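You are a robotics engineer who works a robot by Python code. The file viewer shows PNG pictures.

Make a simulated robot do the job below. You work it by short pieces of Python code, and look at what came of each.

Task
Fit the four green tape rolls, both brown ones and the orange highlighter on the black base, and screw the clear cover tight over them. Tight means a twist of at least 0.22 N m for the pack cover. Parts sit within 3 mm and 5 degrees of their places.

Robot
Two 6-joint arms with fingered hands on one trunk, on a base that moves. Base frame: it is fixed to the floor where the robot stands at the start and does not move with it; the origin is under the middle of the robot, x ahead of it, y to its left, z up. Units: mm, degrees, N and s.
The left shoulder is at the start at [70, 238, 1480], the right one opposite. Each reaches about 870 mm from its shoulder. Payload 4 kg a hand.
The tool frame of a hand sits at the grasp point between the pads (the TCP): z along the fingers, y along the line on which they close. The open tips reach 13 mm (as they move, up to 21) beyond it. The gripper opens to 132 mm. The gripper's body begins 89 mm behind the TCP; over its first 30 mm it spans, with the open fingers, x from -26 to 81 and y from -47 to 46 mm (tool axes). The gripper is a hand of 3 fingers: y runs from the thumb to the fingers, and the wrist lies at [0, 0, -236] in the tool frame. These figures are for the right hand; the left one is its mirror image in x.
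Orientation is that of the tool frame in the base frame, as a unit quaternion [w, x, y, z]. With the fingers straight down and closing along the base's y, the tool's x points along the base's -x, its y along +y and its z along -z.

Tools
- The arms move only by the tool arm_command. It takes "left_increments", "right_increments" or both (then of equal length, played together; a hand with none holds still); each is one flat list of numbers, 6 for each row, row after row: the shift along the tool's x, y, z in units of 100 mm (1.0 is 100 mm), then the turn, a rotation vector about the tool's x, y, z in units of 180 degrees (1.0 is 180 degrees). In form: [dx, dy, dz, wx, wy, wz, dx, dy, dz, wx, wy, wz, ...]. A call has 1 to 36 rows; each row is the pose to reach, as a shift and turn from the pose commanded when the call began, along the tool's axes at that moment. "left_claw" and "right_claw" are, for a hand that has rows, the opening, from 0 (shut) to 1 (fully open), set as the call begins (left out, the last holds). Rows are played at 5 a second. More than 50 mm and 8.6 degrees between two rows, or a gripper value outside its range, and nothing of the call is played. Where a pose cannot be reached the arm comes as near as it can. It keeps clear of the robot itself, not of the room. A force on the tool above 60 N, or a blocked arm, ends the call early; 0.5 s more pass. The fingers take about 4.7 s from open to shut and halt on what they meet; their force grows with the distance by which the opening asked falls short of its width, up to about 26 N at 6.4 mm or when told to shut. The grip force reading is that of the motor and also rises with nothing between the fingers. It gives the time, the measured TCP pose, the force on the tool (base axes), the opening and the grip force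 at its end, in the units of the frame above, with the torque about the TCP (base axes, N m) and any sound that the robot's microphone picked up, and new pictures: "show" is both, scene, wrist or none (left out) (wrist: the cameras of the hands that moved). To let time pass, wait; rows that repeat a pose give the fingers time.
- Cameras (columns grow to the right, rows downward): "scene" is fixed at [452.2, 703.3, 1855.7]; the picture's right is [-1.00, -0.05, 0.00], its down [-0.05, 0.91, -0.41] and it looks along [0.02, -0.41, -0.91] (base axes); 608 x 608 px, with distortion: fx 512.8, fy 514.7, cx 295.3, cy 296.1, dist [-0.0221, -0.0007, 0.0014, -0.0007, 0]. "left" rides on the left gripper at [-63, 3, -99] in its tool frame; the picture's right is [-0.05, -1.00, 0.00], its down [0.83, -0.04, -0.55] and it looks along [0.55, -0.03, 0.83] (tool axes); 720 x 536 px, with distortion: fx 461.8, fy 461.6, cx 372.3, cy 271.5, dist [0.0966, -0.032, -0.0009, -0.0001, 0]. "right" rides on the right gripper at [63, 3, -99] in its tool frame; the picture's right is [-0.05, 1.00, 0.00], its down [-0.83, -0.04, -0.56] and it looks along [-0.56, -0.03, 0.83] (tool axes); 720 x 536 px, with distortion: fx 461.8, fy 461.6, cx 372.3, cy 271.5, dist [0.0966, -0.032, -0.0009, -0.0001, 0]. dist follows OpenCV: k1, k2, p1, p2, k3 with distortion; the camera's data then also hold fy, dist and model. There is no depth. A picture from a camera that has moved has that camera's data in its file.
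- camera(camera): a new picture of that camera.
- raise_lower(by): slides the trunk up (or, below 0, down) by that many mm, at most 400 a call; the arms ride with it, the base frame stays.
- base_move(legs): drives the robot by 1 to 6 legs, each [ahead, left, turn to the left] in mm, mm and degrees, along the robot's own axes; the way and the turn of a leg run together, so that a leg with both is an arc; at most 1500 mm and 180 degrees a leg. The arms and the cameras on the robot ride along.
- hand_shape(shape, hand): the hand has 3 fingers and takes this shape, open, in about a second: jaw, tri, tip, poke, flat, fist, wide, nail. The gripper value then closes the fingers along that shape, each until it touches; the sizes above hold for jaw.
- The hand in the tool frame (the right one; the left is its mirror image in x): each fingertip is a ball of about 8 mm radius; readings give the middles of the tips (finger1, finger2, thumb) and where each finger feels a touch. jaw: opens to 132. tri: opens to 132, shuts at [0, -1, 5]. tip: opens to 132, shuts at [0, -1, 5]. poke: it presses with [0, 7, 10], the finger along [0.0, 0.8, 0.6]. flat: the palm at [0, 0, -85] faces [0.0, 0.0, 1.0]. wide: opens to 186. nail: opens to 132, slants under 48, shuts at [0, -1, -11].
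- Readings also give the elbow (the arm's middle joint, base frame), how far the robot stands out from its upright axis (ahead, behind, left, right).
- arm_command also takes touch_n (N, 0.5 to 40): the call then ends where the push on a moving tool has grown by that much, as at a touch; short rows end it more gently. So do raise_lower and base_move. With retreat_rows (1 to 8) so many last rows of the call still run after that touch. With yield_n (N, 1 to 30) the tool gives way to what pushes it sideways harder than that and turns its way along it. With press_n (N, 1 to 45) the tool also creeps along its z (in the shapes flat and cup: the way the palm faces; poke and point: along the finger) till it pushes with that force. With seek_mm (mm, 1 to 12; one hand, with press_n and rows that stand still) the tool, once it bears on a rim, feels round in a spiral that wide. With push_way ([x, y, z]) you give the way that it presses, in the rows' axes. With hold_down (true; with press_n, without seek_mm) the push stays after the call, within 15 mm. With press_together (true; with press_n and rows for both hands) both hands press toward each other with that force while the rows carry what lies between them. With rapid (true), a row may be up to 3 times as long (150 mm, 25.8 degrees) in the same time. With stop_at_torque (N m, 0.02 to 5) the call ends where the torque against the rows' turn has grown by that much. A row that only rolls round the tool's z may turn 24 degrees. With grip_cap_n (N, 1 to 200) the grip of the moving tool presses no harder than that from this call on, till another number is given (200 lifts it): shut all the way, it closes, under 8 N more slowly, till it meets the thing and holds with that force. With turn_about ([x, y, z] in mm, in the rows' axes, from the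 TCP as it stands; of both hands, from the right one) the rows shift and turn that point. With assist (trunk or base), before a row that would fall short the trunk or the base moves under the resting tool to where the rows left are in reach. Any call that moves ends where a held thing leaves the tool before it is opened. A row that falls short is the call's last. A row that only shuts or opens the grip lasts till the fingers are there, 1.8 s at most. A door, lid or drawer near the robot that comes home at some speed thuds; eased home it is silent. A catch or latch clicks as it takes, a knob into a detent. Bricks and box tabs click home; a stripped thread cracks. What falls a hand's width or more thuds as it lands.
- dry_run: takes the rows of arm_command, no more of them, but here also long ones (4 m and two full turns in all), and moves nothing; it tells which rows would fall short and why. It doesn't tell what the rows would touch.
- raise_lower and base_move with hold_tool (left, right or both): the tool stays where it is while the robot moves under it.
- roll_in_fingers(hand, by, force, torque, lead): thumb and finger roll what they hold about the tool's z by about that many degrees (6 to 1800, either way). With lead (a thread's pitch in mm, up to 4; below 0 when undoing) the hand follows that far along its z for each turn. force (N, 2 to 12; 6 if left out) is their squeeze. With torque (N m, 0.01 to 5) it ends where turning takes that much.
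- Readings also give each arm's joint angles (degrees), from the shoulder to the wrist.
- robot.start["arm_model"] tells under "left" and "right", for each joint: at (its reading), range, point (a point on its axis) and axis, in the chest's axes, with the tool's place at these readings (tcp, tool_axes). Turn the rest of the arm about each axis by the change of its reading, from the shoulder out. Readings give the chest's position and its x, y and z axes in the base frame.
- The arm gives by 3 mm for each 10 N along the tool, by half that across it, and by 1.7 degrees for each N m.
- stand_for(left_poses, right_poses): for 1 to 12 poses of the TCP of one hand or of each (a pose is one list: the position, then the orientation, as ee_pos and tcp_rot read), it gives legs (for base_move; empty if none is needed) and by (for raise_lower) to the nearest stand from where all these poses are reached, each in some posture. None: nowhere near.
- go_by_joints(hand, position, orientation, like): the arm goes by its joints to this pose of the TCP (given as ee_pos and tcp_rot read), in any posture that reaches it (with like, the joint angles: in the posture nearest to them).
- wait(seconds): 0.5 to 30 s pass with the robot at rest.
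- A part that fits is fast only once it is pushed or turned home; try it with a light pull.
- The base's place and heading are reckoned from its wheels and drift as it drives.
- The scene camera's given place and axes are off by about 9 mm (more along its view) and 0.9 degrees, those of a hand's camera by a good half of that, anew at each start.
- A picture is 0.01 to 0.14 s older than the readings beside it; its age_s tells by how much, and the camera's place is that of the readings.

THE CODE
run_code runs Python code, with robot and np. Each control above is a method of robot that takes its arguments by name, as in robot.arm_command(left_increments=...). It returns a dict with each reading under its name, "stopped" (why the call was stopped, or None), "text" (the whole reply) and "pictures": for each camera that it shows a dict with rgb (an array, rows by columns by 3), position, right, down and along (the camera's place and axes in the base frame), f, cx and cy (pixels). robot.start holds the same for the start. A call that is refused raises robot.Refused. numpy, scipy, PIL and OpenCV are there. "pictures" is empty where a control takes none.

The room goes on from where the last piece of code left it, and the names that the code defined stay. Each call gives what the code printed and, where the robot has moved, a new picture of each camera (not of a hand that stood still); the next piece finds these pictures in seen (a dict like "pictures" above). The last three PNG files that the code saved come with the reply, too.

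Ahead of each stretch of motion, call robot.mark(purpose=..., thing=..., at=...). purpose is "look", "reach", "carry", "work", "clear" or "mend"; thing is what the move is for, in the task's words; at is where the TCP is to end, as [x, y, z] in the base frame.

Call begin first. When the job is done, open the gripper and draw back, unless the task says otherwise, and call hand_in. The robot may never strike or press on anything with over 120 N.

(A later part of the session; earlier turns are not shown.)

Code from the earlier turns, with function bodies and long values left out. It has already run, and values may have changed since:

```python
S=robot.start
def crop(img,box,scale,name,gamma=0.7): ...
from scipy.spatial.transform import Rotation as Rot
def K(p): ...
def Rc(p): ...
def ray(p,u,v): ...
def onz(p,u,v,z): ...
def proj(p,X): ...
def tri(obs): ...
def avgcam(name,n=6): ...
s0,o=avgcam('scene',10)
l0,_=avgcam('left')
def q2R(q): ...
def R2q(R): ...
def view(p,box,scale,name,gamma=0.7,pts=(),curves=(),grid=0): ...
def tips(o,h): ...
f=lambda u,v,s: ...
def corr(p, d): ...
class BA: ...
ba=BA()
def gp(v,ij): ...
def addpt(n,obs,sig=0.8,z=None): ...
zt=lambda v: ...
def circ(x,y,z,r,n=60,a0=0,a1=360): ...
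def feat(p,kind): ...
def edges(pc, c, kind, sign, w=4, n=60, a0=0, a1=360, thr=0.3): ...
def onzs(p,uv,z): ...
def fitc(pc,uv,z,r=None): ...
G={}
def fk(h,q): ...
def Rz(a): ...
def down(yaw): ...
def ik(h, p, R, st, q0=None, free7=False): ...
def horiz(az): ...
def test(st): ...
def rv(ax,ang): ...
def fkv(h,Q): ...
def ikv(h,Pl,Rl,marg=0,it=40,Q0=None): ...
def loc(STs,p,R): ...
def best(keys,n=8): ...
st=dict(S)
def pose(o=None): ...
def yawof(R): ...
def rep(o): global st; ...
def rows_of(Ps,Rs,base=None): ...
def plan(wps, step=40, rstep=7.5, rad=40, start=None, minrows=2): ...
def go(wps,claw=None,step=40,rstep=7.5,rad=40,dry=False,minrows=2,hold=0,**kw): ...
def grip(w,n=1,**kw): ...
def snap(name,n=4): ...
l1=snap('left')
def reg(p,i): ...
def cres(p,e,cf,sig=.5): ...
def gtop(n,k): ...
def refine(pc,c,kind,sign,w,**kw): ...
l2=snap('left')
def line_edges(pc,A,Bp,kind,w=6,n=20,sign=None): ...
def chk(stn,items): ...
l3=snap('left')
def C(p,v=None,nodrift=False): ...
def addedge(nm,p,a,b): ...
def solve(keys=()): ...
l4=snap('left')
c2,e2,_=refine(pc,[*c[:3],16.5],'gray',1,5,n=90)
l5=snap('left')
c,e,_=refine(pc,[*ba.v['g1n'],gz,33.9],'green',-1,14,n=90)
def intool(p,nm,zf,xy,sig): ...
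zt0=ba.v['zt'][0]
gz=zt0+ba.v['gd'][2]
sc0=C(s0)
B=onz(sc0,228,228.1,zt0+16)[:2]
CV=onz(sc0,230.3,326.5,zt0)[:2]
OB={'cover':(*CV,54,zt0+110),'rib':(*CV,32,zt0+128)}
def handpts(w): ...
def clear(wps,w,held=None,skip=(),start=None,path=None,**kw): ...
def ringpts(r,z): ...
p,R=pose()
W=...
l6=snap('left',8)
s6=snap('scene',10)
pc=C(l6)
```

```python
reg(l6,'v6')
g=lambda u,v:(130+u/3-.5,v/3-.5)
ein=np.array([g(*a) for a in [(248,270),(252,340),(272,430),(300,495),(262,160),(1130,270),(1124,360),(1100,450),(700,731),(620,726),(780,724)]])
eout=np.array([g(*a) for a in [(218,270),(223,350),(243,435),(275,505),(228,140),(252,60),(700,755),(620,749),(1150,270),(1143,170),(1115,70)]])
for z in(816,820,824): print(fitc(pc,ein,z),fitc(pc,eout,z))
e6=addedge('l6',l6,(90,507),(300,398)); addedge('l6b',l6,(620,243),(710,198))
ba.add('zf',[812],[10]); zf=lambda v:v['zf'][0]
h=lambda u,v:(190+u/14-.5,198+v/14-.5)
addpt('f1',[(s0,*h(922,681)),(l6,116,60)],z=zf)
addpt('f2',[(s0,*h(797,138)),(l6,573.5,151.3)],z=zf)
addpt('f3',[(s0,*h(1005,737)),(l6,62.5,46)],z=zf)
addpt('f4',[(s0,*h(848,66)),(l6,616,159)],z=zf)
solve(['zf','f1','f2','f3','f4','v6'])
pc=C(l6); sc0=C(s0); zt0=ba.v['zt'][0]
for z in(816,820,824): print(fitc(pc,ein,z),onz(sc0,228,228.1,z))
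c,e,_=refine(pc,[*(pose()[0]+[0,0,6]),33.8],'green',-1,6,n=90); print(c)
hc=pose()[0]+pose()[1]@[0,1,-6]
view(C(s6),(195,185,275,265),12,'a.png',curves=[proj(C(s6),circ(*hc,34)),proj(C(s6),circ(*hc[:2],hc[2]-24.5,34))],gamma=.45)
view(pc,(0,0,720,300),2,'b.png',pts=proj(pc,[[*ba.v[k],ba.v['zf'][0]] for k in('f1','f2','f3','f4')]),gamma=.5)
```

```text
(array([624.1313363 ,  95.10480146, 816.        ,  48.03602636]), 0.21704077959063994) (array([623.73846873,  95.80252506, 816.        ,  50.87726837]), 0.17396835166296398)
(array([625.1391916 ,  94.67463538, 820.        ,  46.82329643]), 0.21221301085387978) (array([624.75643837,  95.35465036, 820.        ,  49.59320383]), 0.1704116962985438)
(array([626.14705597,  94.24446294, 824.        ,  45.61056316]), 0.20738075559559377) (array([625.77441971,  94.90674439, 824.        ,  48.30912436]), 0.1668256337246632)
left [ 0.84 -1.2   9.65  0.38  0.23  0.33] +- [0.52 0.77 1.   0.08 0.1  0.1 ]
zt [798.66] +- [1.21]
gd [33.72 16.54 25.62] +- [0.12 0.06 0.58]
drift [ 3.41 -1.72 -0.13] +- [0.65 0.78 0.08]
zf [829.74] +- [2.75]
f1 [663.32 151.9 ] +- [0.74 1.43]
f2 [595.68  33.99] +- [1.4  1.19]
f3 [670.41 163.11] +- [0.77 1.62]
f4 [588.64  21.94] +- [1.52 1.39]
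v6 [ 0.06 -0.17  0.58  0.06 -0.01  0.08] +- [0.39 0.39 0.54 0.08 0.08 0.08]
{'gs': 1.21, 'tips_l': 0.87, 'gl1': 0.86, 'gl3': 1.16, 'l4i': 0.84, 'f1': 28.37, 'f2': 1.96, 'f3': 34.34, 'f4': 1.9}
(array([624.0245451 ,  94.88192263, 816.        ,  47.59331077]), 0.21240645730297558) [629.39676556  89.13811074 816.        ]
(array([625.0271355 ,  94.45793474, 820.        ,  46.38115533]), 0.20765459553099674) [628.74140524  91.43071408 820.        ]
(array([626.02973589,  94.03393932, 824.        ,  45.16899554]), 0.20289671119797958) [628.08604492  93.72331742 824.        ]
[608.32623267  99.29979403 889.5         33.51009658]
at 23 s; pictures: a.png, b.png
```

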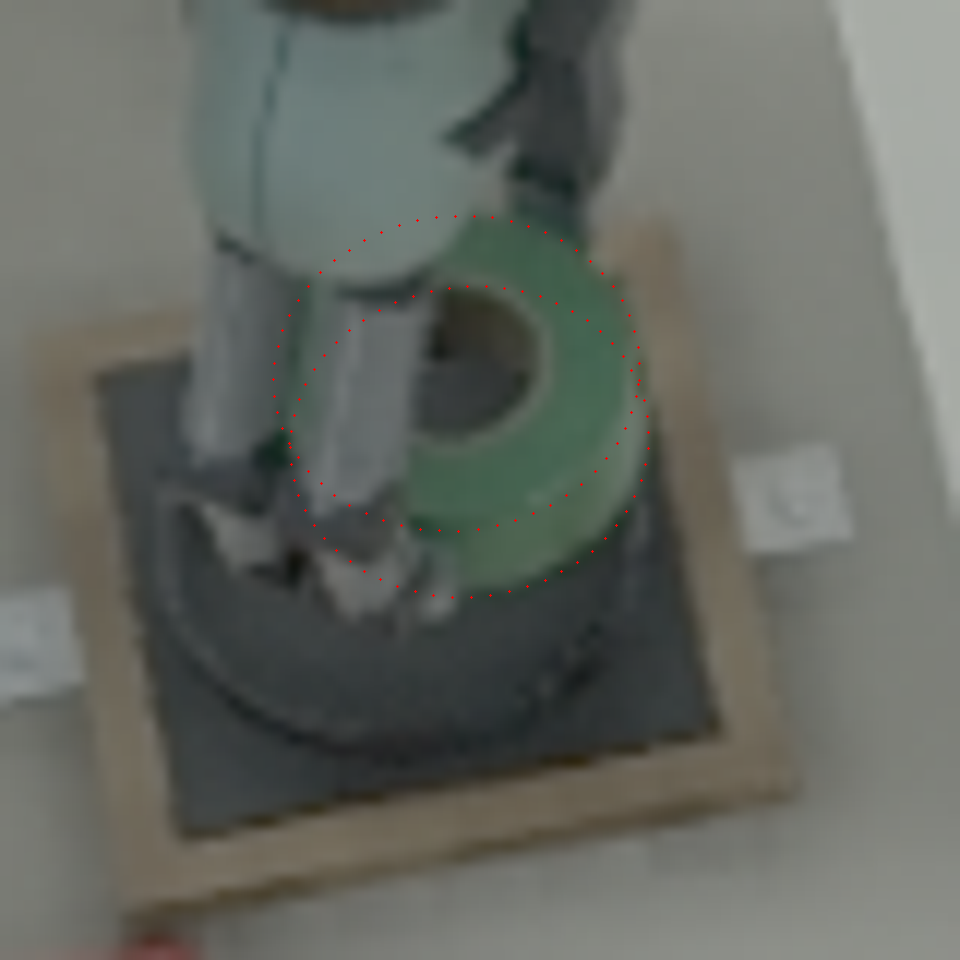

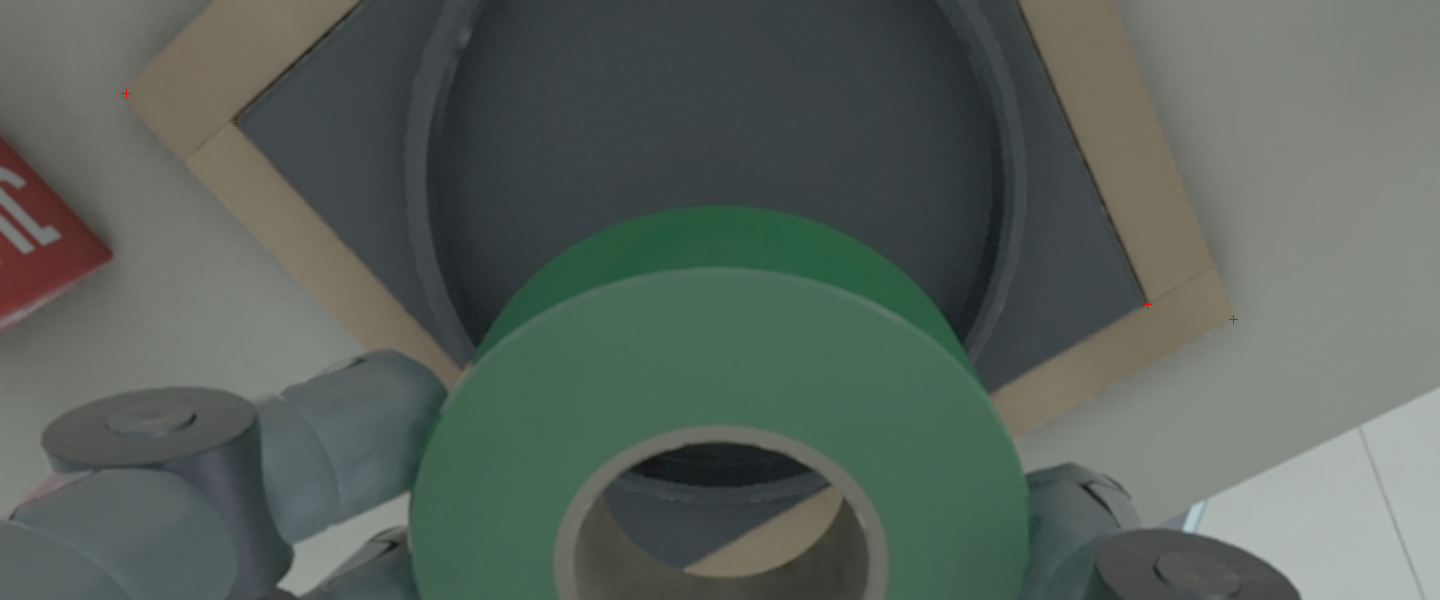

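```python
ba.v['zf']=np.array([813.])
addpt('f1',[(s0,*h(281,798)),(l6,116,60)],z=zf)
addpt('f3',[(s0,*h(214,880)),(l6,62.5,46)],z=zf)
addpt('f5',[(s0,*h(922,681)),(l6,*g(636,853))],z=zf)
ba.add('B',[626,94,822],[20,20,20]); ba.add('Br',[46,49],[3,3])
ba.res['l6ri']=cres(l6,ein,lambda v:(*v['B'],v['Br'][0]),.8); ba.res['l6ro']=cres(l6,eout,lambda v:(*v['B'],v['Br'][1]),.8)
emid=np.array([h(*a) for a in [(260,440),(262,480),(305,575),(420,652),(540,668),(660,642),(755,568),(812,440),(800,360),(740,255),(620,192),(300,320)]])
ba.res['s0r']=cres(s0,emid,lambda v:(*v['B'],v['Br'].mean()),.4)
ba.add('h6',hc,[10,10,10])
c,e,_=refine(C(l6),[*hc,33.8],'green',-1,6,n=90); ba.res['l6h']=cres(l6,e,lambda v:(*v['h6'],v['gd'][0]),1)
c,e,_=refine(C(l6),[*hc,18.5],'green',1,6,n=90); ba.add('rcore',[18.5],[.3]); ba.res['l6hi']=cres(l6,e,lambda v:(*v['h6'],v['rcore'][0]),.7); print(c)
e=edges(C(s6),[*hc,18.5],'green',1,2,n=14,a0=95,a1=265); ba.res['s6h']=cres(s6,e,lambda v:(*v['h6'],v['rcore'][0]),.5)
solve(['zf','f1','f2','f5','B','Br','h6','rcore'])
p,R=pose(); print(R.T@(ba.v['h6']-p), (ba.v['f1']+ba.v['f2'])/2)
pc=C(l6); Bx=ba.v['B']
view(pc,(130,0,600,300),3,'a.png',curves=[proj(pc,circ(*Bx[:2],Bx[2]-dz,r,90)) for dz,r in((0,ba.v['Br'][0]),(0,ba.v['Br'][1]),(10,ba.v['Br'][0]))],gamma=.4)
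```

```text
[608.03607526  99.41318047 889.50195117  18.44921124]
left [ 0.56 -1.28  8.03  0.37  0.23  0.35] +- [0.51 0.78 0.92 0.07 0.1  0.1 ]
zt [800.26] +- [1.16]
gd [33.55 16.46 25.72] +- [0.1  0.06 0.57]
drift [ 2.37 -0.12 -0.24] +- [0.57 0.68 0.08]
zf [811.34] +- [1.61]
f1 [664.85 161.95] +- [0.69 0.88]
f2 [587.74  27.45] +- [0.91 0.83]
f5 [561.2  126.46] +- [1.01 0.78]
B [626.91  94.28 824.69] +- [0.65 0.62 1.23]
Br [45.33 48.22] +- [0.22 0.22]
h6 [609.59  99.12 891.13] +- [0.63 0.59 1.1 ]
rcore [18.47] +- [0.08]
{'gs': 1.35, 'tips_l': 0.88, 'gl1': 0.9, 'gl3': 0.99, 'l4i': 0.83, 'h1t': 1.42, 'f5': 1.48, 'l6ri': 1.45, 'l6ro': 1.14}
[ 0.95217834  1.27269815 -7.62727223] [626.29649499  94.70328868]
at 23 s; pictures: a.png
```

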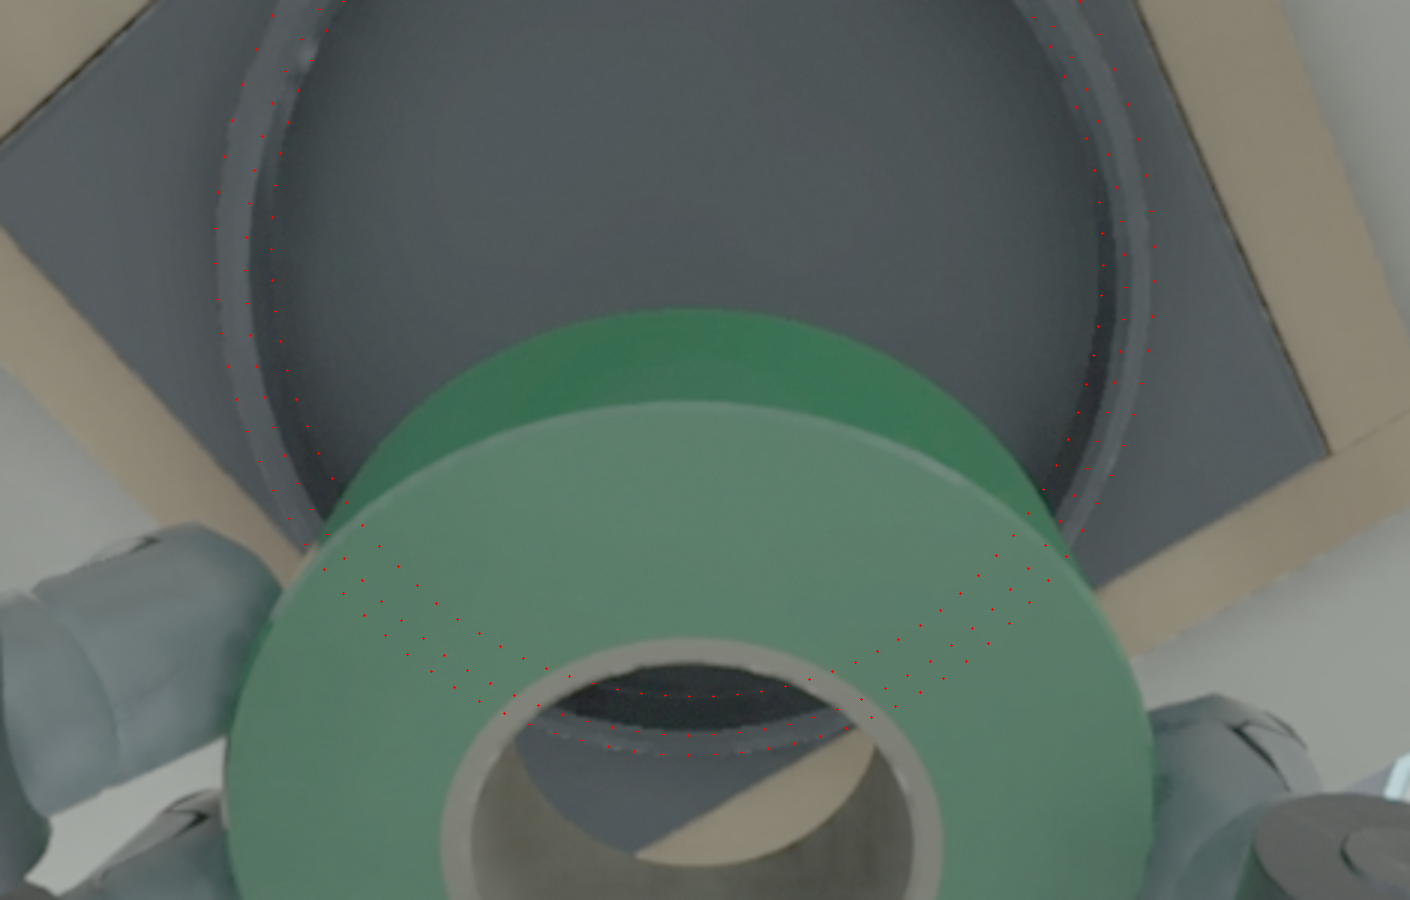

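```python
B=np.array([626.8,94.4]); off=R.T@(ba.v['h6']-p); RB=down(-22)
tgt=B-(RB@off)[:2]
robot.mark(purpose='carry',thing='green tape roll',at=[float(tgt[0]),float(tgt[1]),833])
go([([*tgt,862],RB),([*tgt,848],RB)],step=18,rad=12)
l7=snap('left',10); s7=snap('scene',10); pc=C(l7); p,R=pose(); print('roll',p+R@off)
view(pc,(80,0,660,330),2.5,'a.png',curves=[proj(pc,circ(*Bx[:2],Bx[2]-dz,r,90)) for dz,r in((0,ba.v['Br'][0]),(0,ba.v['Br'][1]))],pts=proj(pc,[[*ba.v[k],ba.v['zf'][0]] for k in('f1','f2','f3','f4','f5')]),gamma=.4)
```

```text
stop: None | p [628.5  92.7 847.1] yaw -21.9 zaxis [ 0.     0.002 -1.   ] | w 61.6 ff 6.3 F [-0.1, -0.3, 0.0] T [0.01, 0.0, -0.01] 
  tips [[-12.1, 38.4, 4.8], [12.5, 39.3, 5.2], [0.1, -40.5, 4.6]] q [-6.8, -0.1, 0.0, 88.9, -0.2, -82.1, 90.5] chest [194.2, 13.8, 1479.7] t 24.1
   ['left_touch: [[-10.4, 32.4, 5.1], [10.8, 33.0, 5.6], [-0.1, -33.4, 4.6]]', "left joints allow a turn about the tool's z of: [260.0, -80.0]"]
roll [628.08836089  94.22103616 854.73011717]
at 24 s; pictures: scene, left, a.png
```

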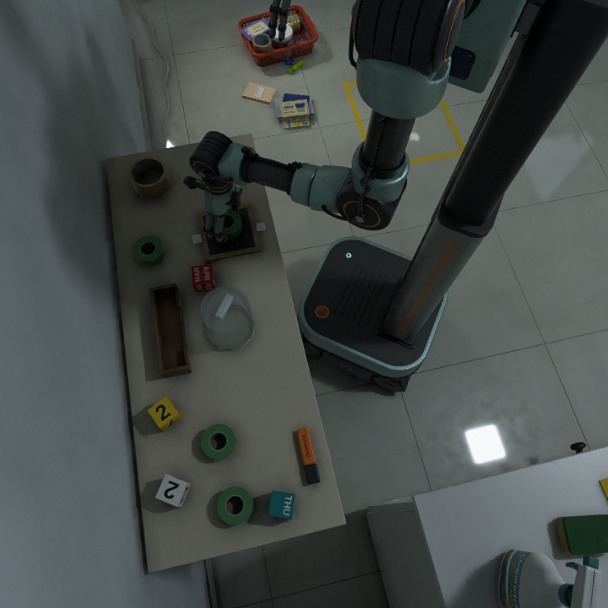

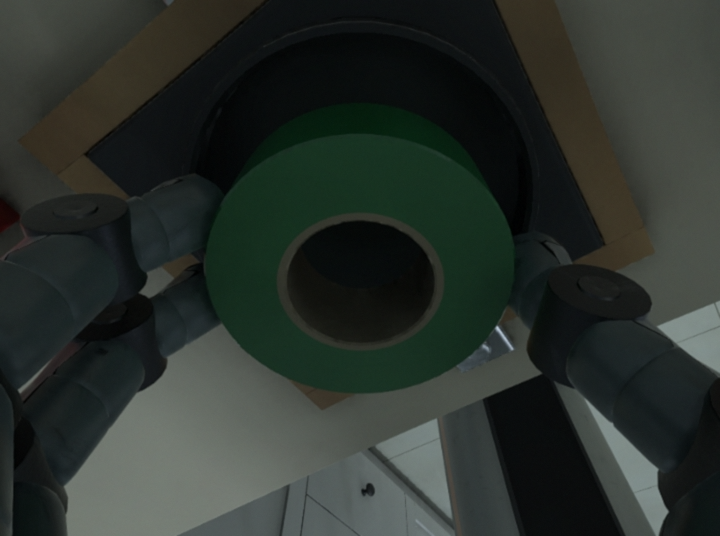

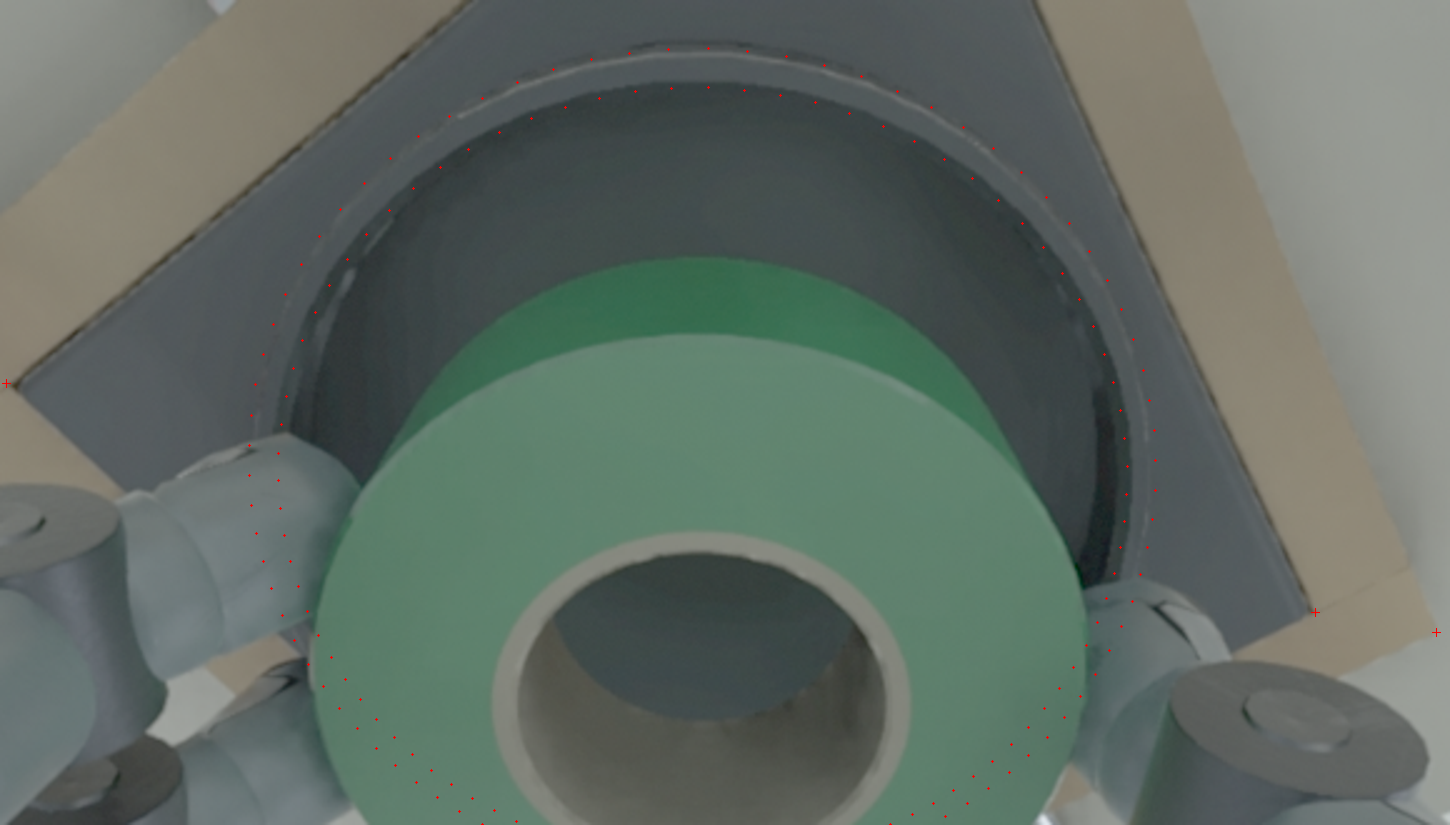

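```python
reg(l7,'v7')
e=edges(pc,[*Bx,45.6],'gray',1,4,n=30,a0=-22-85,a1=-22+70); print(fitc(pc,e,Bx[2])); ba.res['l7ri']=cres(l7,e,lambda v:(*v['B'],v['Br'][0]),.6)
ba.res['l7f']=lambda v:(proj(C(l7,v),[[*v[k],v['zf'][0]] for k in('f1','f2','f3','f4')])-[(84,154),(605.5,245),(19,141),(654,254)])/1.0
solve(['B','Br','zf']); B=ba.v['B'][:2].copy()
pp,RR=l6['pose']; off=RR.T@(ba.v['h6']-pp); print(off)
tgt=B-(RB@off)[:2]
go([([*tgt,829],RB)],step=3,touch_n=2)
l8=snap('left',10); pc=C(l8); p,R=pose(); print('roll',p+R@off); Bx=ba.v['B']
e=edges(pc,[*Bx,45.6],'gray',1,6,n=30,a0=-22-75,a1=-22+60); print('ring',fitc(pc,e,Bx[2],ba.v['Br'][0]))
c,e2,_=refine(pc,[*(p+R@off),18.5],'green',1,8,n=90); print('roll seen',c)
view(pc,(80,0,660,400),2.5,'a.png',curves=[e,e2],gamma=.4)
```

```text
(array([626.8780222 ,  94.32985043, 824.69373063,  45.89941774]), 0.025917931262124938)
left [ 0.57 -1.24  8.09  0.38  0.22  0.36] +- [0.5  0.78 0.91 0.07 0.1  0.1 ]
zt [800.24] +- [1.15]
gd [33.54 16.46 25.76] +- [0.1  0.06 0.57]
drift [ 2.38 -0.18 -0.23] +- [0.55 0.67 0.08]
B [627.12  94.21 824.74] +- [0.59 0.54 1.16]
Br [45.61 48.21] +- [0.19 0.21]
zf [811.99] +- [1.36]
{'gs': 1.34, 'tips_l': 0.88, 'gl1': 0.91, 'gl3': 1.02, 'l4i': 0.83, 'h1t': 1.41, 'f1': 0.77, 'f5': 1.61, 'l6ri': 1.49, 'l6ro': 1.36, 's0r': 0.77}
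[ 0.96451493  1.28583875 -7.72433413]
stop: stopped in row 8 (left hand): the force on the tool changed by as much as was asked; the commanded pose now lies on the row's line, as far along as the tool got | p [625.5  92.  833.2] yaw -22.4 zaxis [-0.002  0.    -1.   ] | w 61.4 ff 5.8 F [0.5, -0.2, -0.6] T [0.02, -0.01, -0.05] 
  tips [[-12.1, 38.4, 4.8], [12.5, 39.3, 5.2], [0.1, -40.5, 4.6]] q [-6.2, -0.2, 0.0, 85.7, -0.2, -79.5, 90.0] chest [194.4, 13.9, 1479.7] t 26.1
   ['left_touch: [[-9.7, 32.6, 5.0], [11.4, 33.6, 5.4], [-0.7, -34.3, 5.1]]', "left joints allow a turn about the tool's z of: [260.0, -80.0]", "stopped in row 8 (left hand): the force on the tool changed by as much as was asked; the commanded pose now lies on the row's line, as far along as the tool got"]
roll [625.1126705   93.55317598 840.92571216]
ring (array([627.07833797,  94.48358713, 824.73631075,  45.60695238]), 0.11354947449274633)
roll seen [625.19448316  96.23081703 840.92571216  18.71931143]
at 26 s; pictures: scene, left, a.png
```

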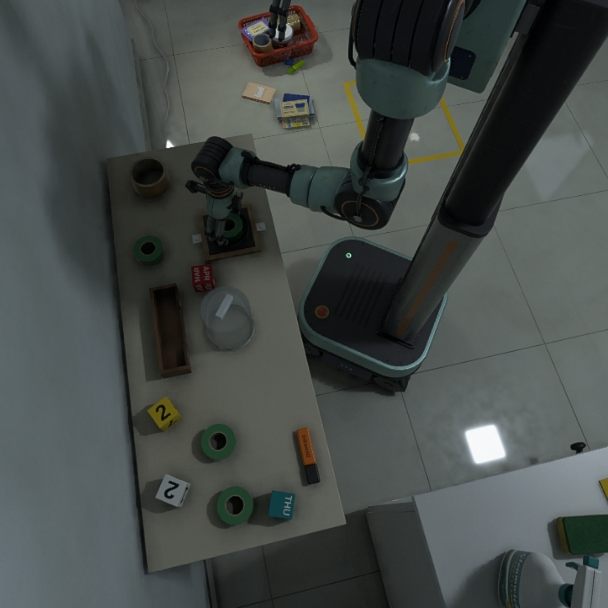

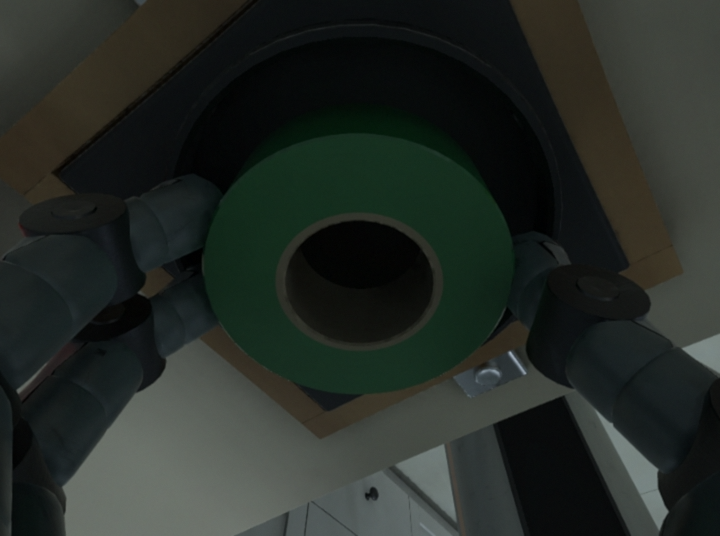

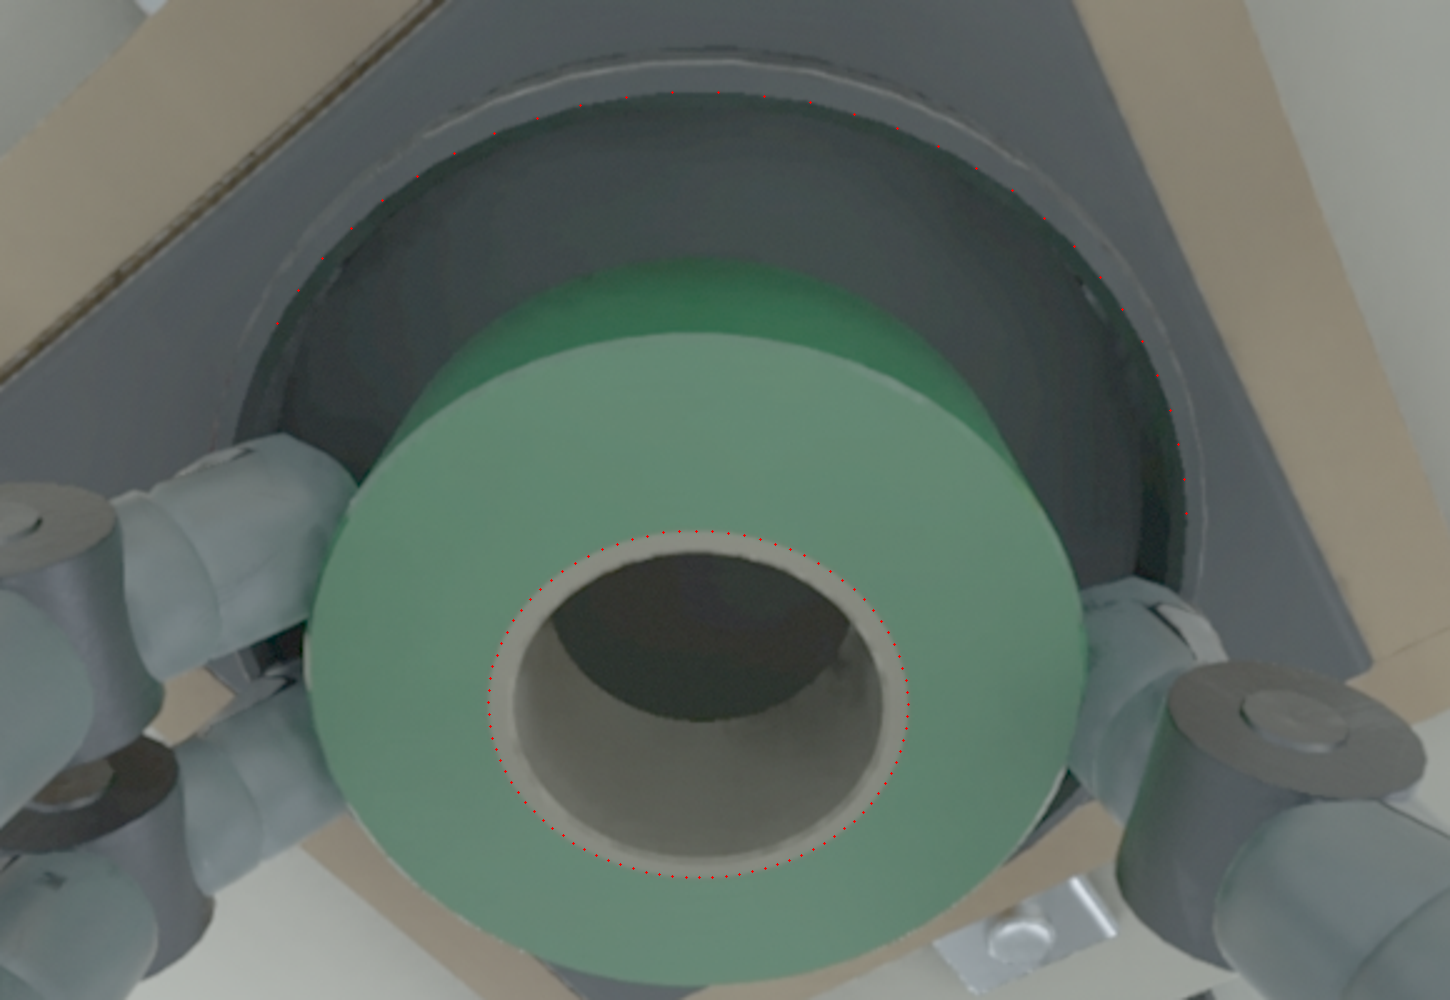

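```python
l0['pose']=pose(S); Ls=[l0,l1,l2,l3,l4,l5,l6,l7,l8]
for q in Ls:
    pp,RR=q['pose']; print((RR.T@(q['position']-pp)).round(2), np.degrees(Rot.from_matrix((RR.T@Rc(q))@(l0['pose'][1].T@Rc(l0)).T).as_rotvec()).round(2))
RTC=Rot.from_matrix([q['pose'][1].T@Rc(q) for q in Ls]).mean().as_matrix()
PTC=np.mean([q['pose'][1].T@(q['position']-q['pose'][0]) for q in Ls],0); print(PTC)
def campose(q):
    R=Rot.from_matrix(Rc(q)@RTC.T).as_matrix(); return q['position']-R@PTC,R
for q in Ls: print(campose(q)[0].round(1),q['pose'][0])
def fit3(pc,e,r,z0):
    c,_=fitc(pc,e,z0); o=pc['position']; X=o+(c[:3]-o)*r/c[3]; return X
print(fit3(pc,e2,ba.v['rcore'][0],840))
```

```text
[-63.3   4.7 -98.6] [0. 0. 0.]
[-61.5   5.  -97. ] [ 0.01  0.07 -0.05]
[-61.9   2.7 -97.1] [ 0.08  0.12 -0.03]
[-62.98   4.13 -98.32] [-0.07 -0.03  0.02]
[-64.79   2.85 -98.79] [-0.04 -0.06 -0.09]
[-64.63   2.73 -98.79] [-0.07 -0.13 -0.05]
[-61.24   3.27 -98.82] [ 0.07  0.01 -0.13]
[-60.37   2.49 -99.02] [-0.02  0.12 -0.12]
[-61.43   5.   -99.62] [-0.12 -0.07 -0.03]
[-62.45840304   3.65129214 -98.45048355]
[ 467.3  415.1 1072.1] [ 466.5  414.  1072. ]
[483.5 457.8 880.7] [484.6 456.5 882.1]
[482.9 460.2 823.7] [483.7 461.3 824.9]
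[528.9 452.4 874.7] [528.6 451.6 874.9]
[582.5 442.7 819.1] [580.4 441.2 818.8]
[582.5 442.9 819.2] [580.4 441.4 819. ]
[608.6  97.5 883.9] [610.   97.6 883.5]
[625.9  92.4 847.8] [628.5  92.7 847.1]
[625.3  93.8 834.3] [625.5  92.  833.2]
[625.97794805  95.9158836  842.11109428]
at 26 s; pictures: none, as the robot has not moved
```

```python
PTC=np.array([-62.8,3.3,-98.7])
def pose(o=None):
    if o is not None: return np.array(o['left_ee_pos'],float),q2R(o['left_tcp_rot'])
    return campose(robot.camera(camera='left')['pictures']['left'])
def snap(name,n=4):
    p,_=avgcam(name,n); p['cam']=name; p['pose']=pose(); p['tips']=p['pose'][0]+np.array(st['left_fingertips'])@p['pose'][1].T; return p
for q in Ls: q['pose']=campose(q)
ba.res['h1t']=intool(l5,'h1',lambda v:v['zt'][0]+v['gd'][2],[0,1.0],[1,.5])
for k in list(ba.pr):
    if k[0]=='v' and k[1:].isdigit(): ba.pr[k]=(np.zeros(6),np.array([.2,.2,.2,.04,.04,.04]))
reg(l8,'v8'); ba.res['l8ri']=cres(l8,e,lambda v:(*v['B'],v['Br'][0]),.6)
solve(['B','Br','rcore','zf']); Bx=ba.v['B'].copy(); B=Bx[:2].copy()
X=fit3(C(l8),e2,ba.v['rcore'][0],840); print(X); p,R=pose()
go([(p+[*(B-X[:2]),0.2],R)],step=2)
def seeroll(guess,q=None,w=8,name=None):
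    q=q or snap('left',4); pc=C(q); c,e,_=refine(pc,[*guess,18.5],'green',1,w,n=90); X=fit3(pc,e,ba.v['rcore'][0],guess[2]); p,R=q['pose']
    print('roll top centre',X.round(2),'at given z',c.round(2),'res',round(_,2),'n',len(e),'in tool',(R.T@(X-p)).round(2),'from B',(X[:2]-B).round(2))
    return X,q,e
X,l9,e=seeroll([*B,842])
```

```text
left [-0.33 -1.32  7.66  0.41  0.27  0.33] +- [0.53 0.71 0.89 0.06 0.08 0.08]
zt [800.51] +- [1.12]
gd [33.47 16.42 26.07] +- [0.09 0.05 0.51]
drift [ 2.17 -0.24 -0.19] +- [0.47 0.59 0.07]
B [627.63  94.97 825.43] +- [0.46 0.49 1.12]
Br [45.6  48.12] +- [0.18 0.19]
rcore [18.42] +- [0.07]
zf [812.31] +- [1.3]
{'gs': 1.31, 'tips_l': 1.28, 'gl1': 1.1, 'gl3': 1.04, 'l4i': 0.83, 'h1t': 2.5, 'f1': 0.78, 'f5': 1.56, 'l6ri': 1.61, 'l6ro': 1.4, 's0r': 0.77}
[626.52802735  96.30838083 841.92006574]
stop: None | p [626.52071994  91.94095858 834.57039409] yaw -22.5 zaxis [-0.001  0.001 -1.   ] | w 61.4 ff 6.2 F [-0.7, 2.3, 0.0] T [-0.04, 0.0, -0.03] 
  tips [[-12.1, 38.4, 4.8], [12.5, 39.3, 5.2], [0.5, -39.1, 3.8]] q [-5.9, -0.2, 0.0, 85.4, -0.3, -79.5, 90.0] chest [194.1, 14.2, 1479.7] t 27.0
   ['left_touch: [[-10.3, 33.1, 5.5], [9.4, 32.2, 5.0], [-1.6, -35.8, 6.5]]', "left joints allow a turn about the tool's z of: [260.0, -80.0]"]
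roll top centre [628.13  94.37 843.05] at given z [627.44  94.65 842.    18.65] res 0.06 n 90 in tool [-0.55  2.86 -8.48] from B [ 0.5 -0.6]
at 27 s; pictures: scene
```

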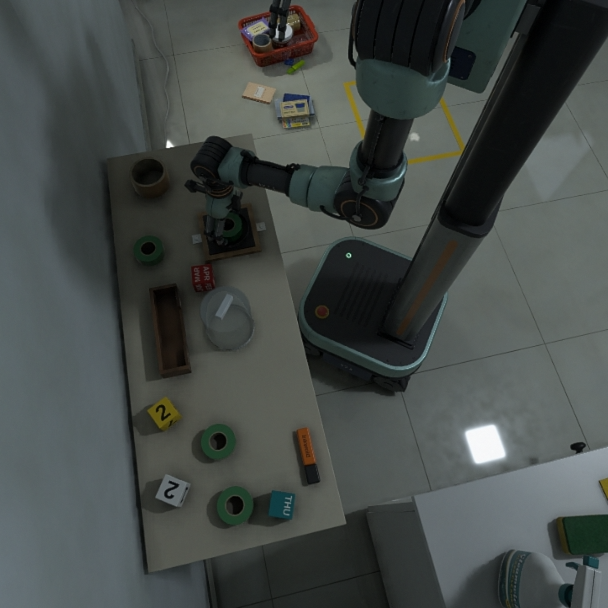

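```python
p,R=pose()
robot.mark(purpose='clear',thing='green tape roll',at=[float(p[0]),float(p[1]),885])
go([(p+[0,0.3,1.5],R)],claw=74,step=1,hold=1)
go([(p+[0,1,50],R)],claw=88,step=18)
X,l10,e=seeroll([*B,840],w=10); l10=snap('left',10); s10=snap('scene',8); pc=C(l10)
view(pc,(160,0,560,330),3.5,'a.png',curves=[e,proj(pc,circ(*Bx,45.6,90))],gamma=.4)
```

```text
stop: None | p [626.01106703  90.04055024 836.05483795] yaw -22.3 zaxis [-0.     0.001 -1.   ] | w 74.0 ff 0.0 F [-1.2, -2.0, 2.5] T [0.08, -0.06, 0.03] 
  tips [[-11.7, 44.5, 5.0], [11.5, 45.3, 4.5], [-0.2, -47.0, 4.2]] q [-5.9, -0.5, 0.0, 85.7, -0.6, -79.8, 90.1] chest [193.9, 13.3, 1480.2] t 30.5
   ['left_touch: [[-16.3, 46.6, 14.2], -, -]', "left joints allow a turn about the tool's z of: [260.0, -80.0]"]
stop: None | p [627.14305087  94.74820546 885.05849942] yaw -22.5 zaxis [-0.001  0.001 -1.   ] | w 87.4 ff 0.1 F [0.2, -0.1, 0.1] T [-0.01, 0.03, -0.04] 
  tips [[-12.4, 52.1, 4.6], [12.4, 51.8, 4.4], [0.4, -53.5, 4.4]] q [-7.8, 0.2, 0.0, 96.6, 0.2, -88.7, 90.1] chest [194.4, 13.1, 1478.9] t 32.0
   ["left joints allow a turn about the tool's z of: [260.0, -80.0]"]
roll top centre [628.18  96.16 840.2 ] at given z [628.1   96.19 840.    18.45] res 0.02 n 90 in tool [-0.46  1.67 44.86] from B [0.55 1.19]
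at 32 s; pictures: scene, left, a.png
```

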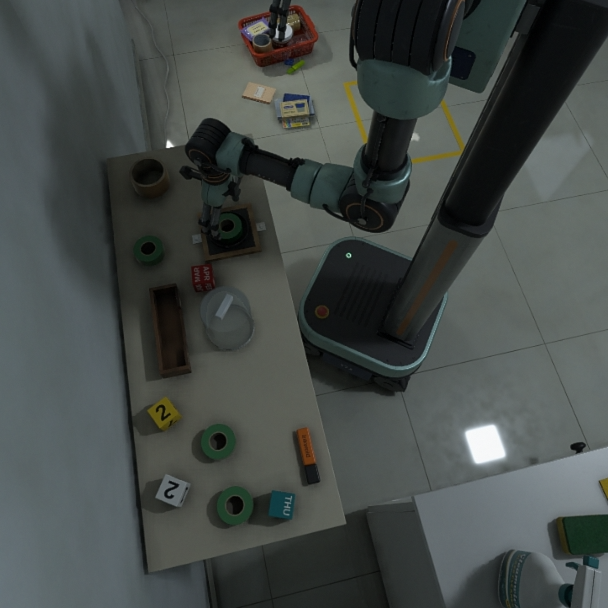

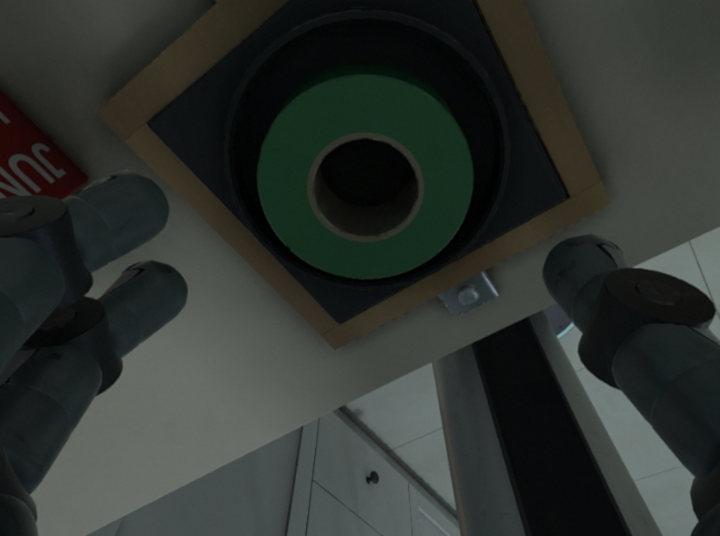

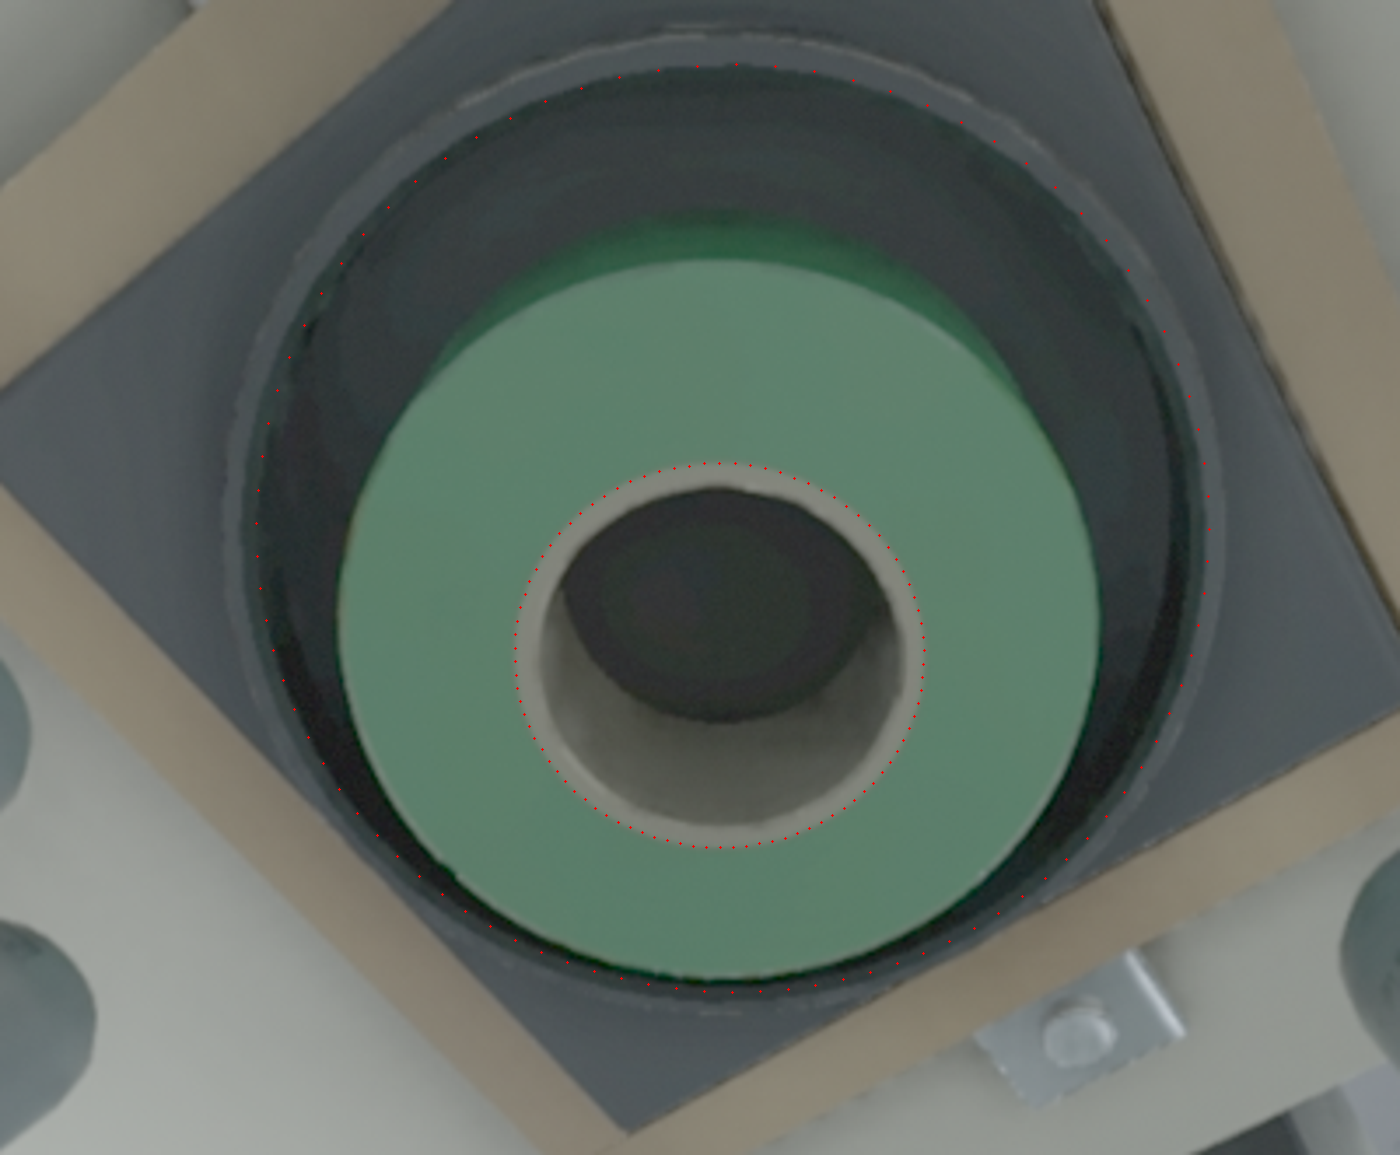

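```python
c,er,_=refine(pc,[*Bx,45.8],'gray',1,3.5,n=90); print('ring',c,_,len(er))
for z in(824,825,826): print(fitc(pc,er,z))
sc=C(s10); c,es,_=refine(sc,[*X,16.3],'gray',1,2.5); print('scene roll',c,_)
c,es2,_=refine(sc,[*X,18.5],'green',1,2.5); print('scene roll',c,_)
reg(l10,'v10'); ba.add('B2',B,[3,3]); ba.add('k1',X,[5,5,5])
ba.res['l10r']=cres(l10,er,lambda v:(*v['B2'],v['B'][2],v['Br'][0]),.6); ba.res['l10k']=cres(l10,e,lambda v:(*v['k1'],v['rcore'][0]),.5); ba.res['s10k']=cres(s10,es2,lambda v:(*v['k1'],v['rcore'][0]),.4)
ba.res['h1t']=intool(l5,'h1',lambda v:v['zt'][0]+v['gd'][2],[0,1.0],[2,1.5])
solve(['B','B2','k1','Br','rcore'])
p,R=pose(); OB['stack']=(*B,50,841)
g2=G['g2'][:2]
W=[([540,170,885],down(-14)),([472,275,875],down(4)),([468,400,868],down(15)),([530,520,865],down(15)),([*g2,858],down(15)),([*g2,818],down(15))]
clear(W,88,skip=('g2',)); go(W,dry=True)
```

```text
ring [627.27993485  96.0290676  825.42808498  46.28970482] 0.03726480088194961 84
(array([626.74760299,  96.22715598, 824.        ,  46.72699086]), 0.03760837179736498)
(array([627.12036224,  96.08844689, 825.        ,  46.42078637]), 0.03736781076168327)
(array([627.49312142,  95.94973776, 826.        ,  46.11458185]), 0.03712715359770513)
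scene roll [627.85163573  96.49882403 840.20235312  15.52647872] 0.11979477033670882
scene roll [627.9590844   96.56927595 840.20235312  17.14611978] 0.36144784870183244
left [-1.03 -1.33  7.5   0.42  0.29  0.3 ] +- [0.52 0.71 0.89 0.06 0.08 0.08]
zt [800.67] +- [1.12]
gd [33.41 16.39 26.22] +- [0.09 0.05 0.51]
drift [ 1.91 -0.14 -0.16] +- [0.46 0.59 0.07]
B [627.87  95.61 825.67] +- [0.46 0.48 1.12]
B2 [628.2   96.26] +- [0.64 0.61]
k1 [628.66  96.56 839.32] +- [0.58 0.57 1.13]
Br [45.7  48.12] +- [0.17 0.19]
rcore [18.35] +- [0.07]
{'gs': 1.27, 'tips_s': 0.79, 'tips_l': 1.54, 'gl1': 1.15, 'gl3': 1.09, 'l4i': 0.83, 'h1t': 1.23, 'f1': 0.82, 'f5': 1.48, 'l6ri': 1.83, 'l6ro': 1.39, 's0r': 0.76}
clear {'cover': (20, [515.0, 208.0, 881.0]), 'rib': (39, [515.0, 208.0, 881.0]), 'g3': (19, [601.0, 577.0, 818.0]), 'stack': (30, [611.0, 108.0, 885.0]), 'wall': 80}
18 every row is in reach
left fingertips at the last pose, as now bent (base frame): [[598.0, 630.0, 810.0], [575.0, 623.0, 810.0], [614.0, 525.0, 811.0]]
at 32 s; pictures: scene
```

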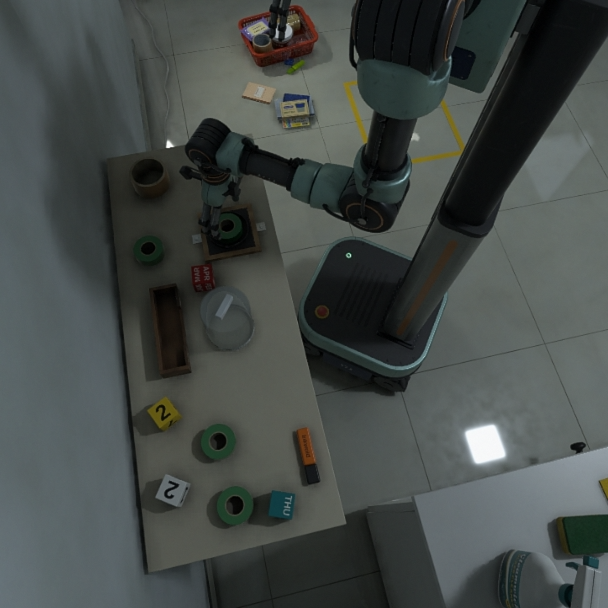

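```python
B=ba.v['B2'].copy(); zt0=ba.v['zt'][0]; gz=zt0+25.5
Xh,_,_=seeroll([*ba.v['h1'],gz],q=l5); HOFF=l5['pose'][1].T@(Xh-l5['pose'][0])
robot.mark(purpose='reach',thing='green tape roll',at=[float(g2[0]),float(g2[1]),818])
W=[([530,160,885],down(-12)),([468,275,875],down(0)),([468,400,868],down(0)),([530,520,865],down(0)),([g2[0],g2[1]-2,862],down(0)),([g2[0],g2[1]-2,848],down(0))]
clear(W,88,skip=('g2',)); go(W,claw=82)
X,l11,e=seeroll([*g2,gz],w=12)
```

```text
roll top centre [579.52 445.28 827.16] at given z [579.12 444.71 826.17  18.56] res 0.01 n 90 in tool [-0.59  3.47 -8.21] from B [-48.69 349.01]
clear {'cover': (29, [505.0, 207.0, 881.0]), 'wht': (33, [601.0, 575.0, 848.0]), 'g3': (34, [601.0, 575.0, 848.0]), 'stack': (30, [618.0, 101.0, 885.0]), 'wall': 82}
stop: None | p [599.08777377 575.23077066 843.40539314] yaw -0.0 zaxis [ 0.002 -0.007 -1.   ] | w 81.0 ff 0.1 F [0.3, 0.1, -0.2] T [0.01, 0.0, 0.01] 
  tips [[-11.8, 49.2, 4.8], [11.3, 48.7, 5.0], [0.1, -49.7, 4.5]] q [-26.7, 54.2, 0.0, 52.3, 79.6, -47.5, 69.9] chest [195.0, 14.9, 1479.0] t 36.4
   ["left joints allow a turn about the tool's z of: [240.0, -100.0]"]
roll top centre [600.28 578.86 825.95] at given z [600.4  578.86 826.17  18.31] res 0.02 n 90 in tool [-1.16  3.75 17.43] from B [-27.93 482.59]
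at 36 s; pictures: scene, left
```

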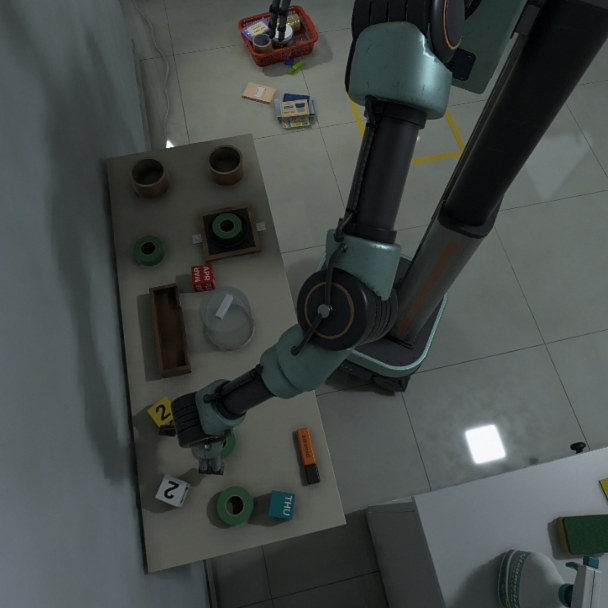

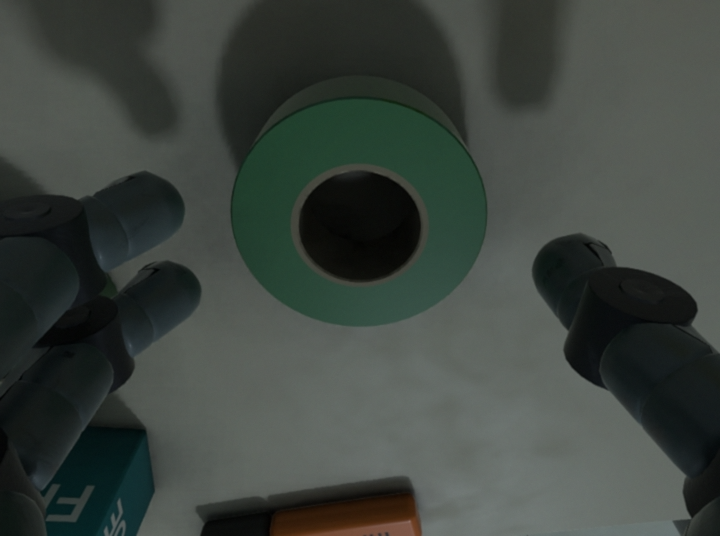

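```python
def pickgreen(X,Rg):
    go([(X-Rg@(HOFF+[0,-.5,-.5]),Rg)],step=16)
    grip(59,grip_cap_n=6)
    p,R=pose(); X,q,e=seeroll(p+R@HOFF,w=12); return R.T@(X-p)
off=pickgreen(X,down(0))
```

```text
stop: None | p [599.23503537 575.07162137 817.98209162] yaw -0.0 zaxis [ 0.    -0.001 -1.   ] | w 81.0 ff 0.0 F [-0.4, -0.1, 0.3] T [-0.02, -0.01, 0.01] 
  tips [[-11.8, 49.2, 4.8], [11.3, 48.7, 5.0], [0.1, -49.7, 4.5]] q [-18.6, 49.3, 0.0, 43.0, 75.3, -47.9, 64.2] chest [195.0, 14.9, 1479.0] t 37.6
   ["left joints allow a turn about the tool's z of: [230.0, -100.0]"]
stop: None | p [599.33932872 575.3785165  818.07570771] yaw -0.0 zaxis [ 0. -0. -1.] | w 62.1 ff 6.0 F [0.9, 0.5, -0.2] T [0.01, -0.01, -0.03] 
  tips [[-11.0, 39.4, 5.1], [11.6, 38.2, 4.9], [0.1, -39.9, 3.9]] q [-18.6, 49.4, 0.0, 43.1, 75.2, -47.9, 64.3] chest [194.9, 14.9, 1479.0] t 39.0
   ['left_mean force: [-0.03, -0.16, -0.12]', 'left_touch: [[-10.4, 33.1, 5.2], [8.6, 32.5, 4.7], [1.1, -33.3, 3.5]]', "left joints allow a turn about the tool's z of: [230.0, -100.0]"]
roll top centre [601.2  578.71 826.5 ] at given z [601.05 578.71 826.29  18.4 ] res 0.02 n 90 in tool [-1.86  3.33 -8.43] from B [-27.01 482.45]
at 39 s; pictures: scene, left
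```

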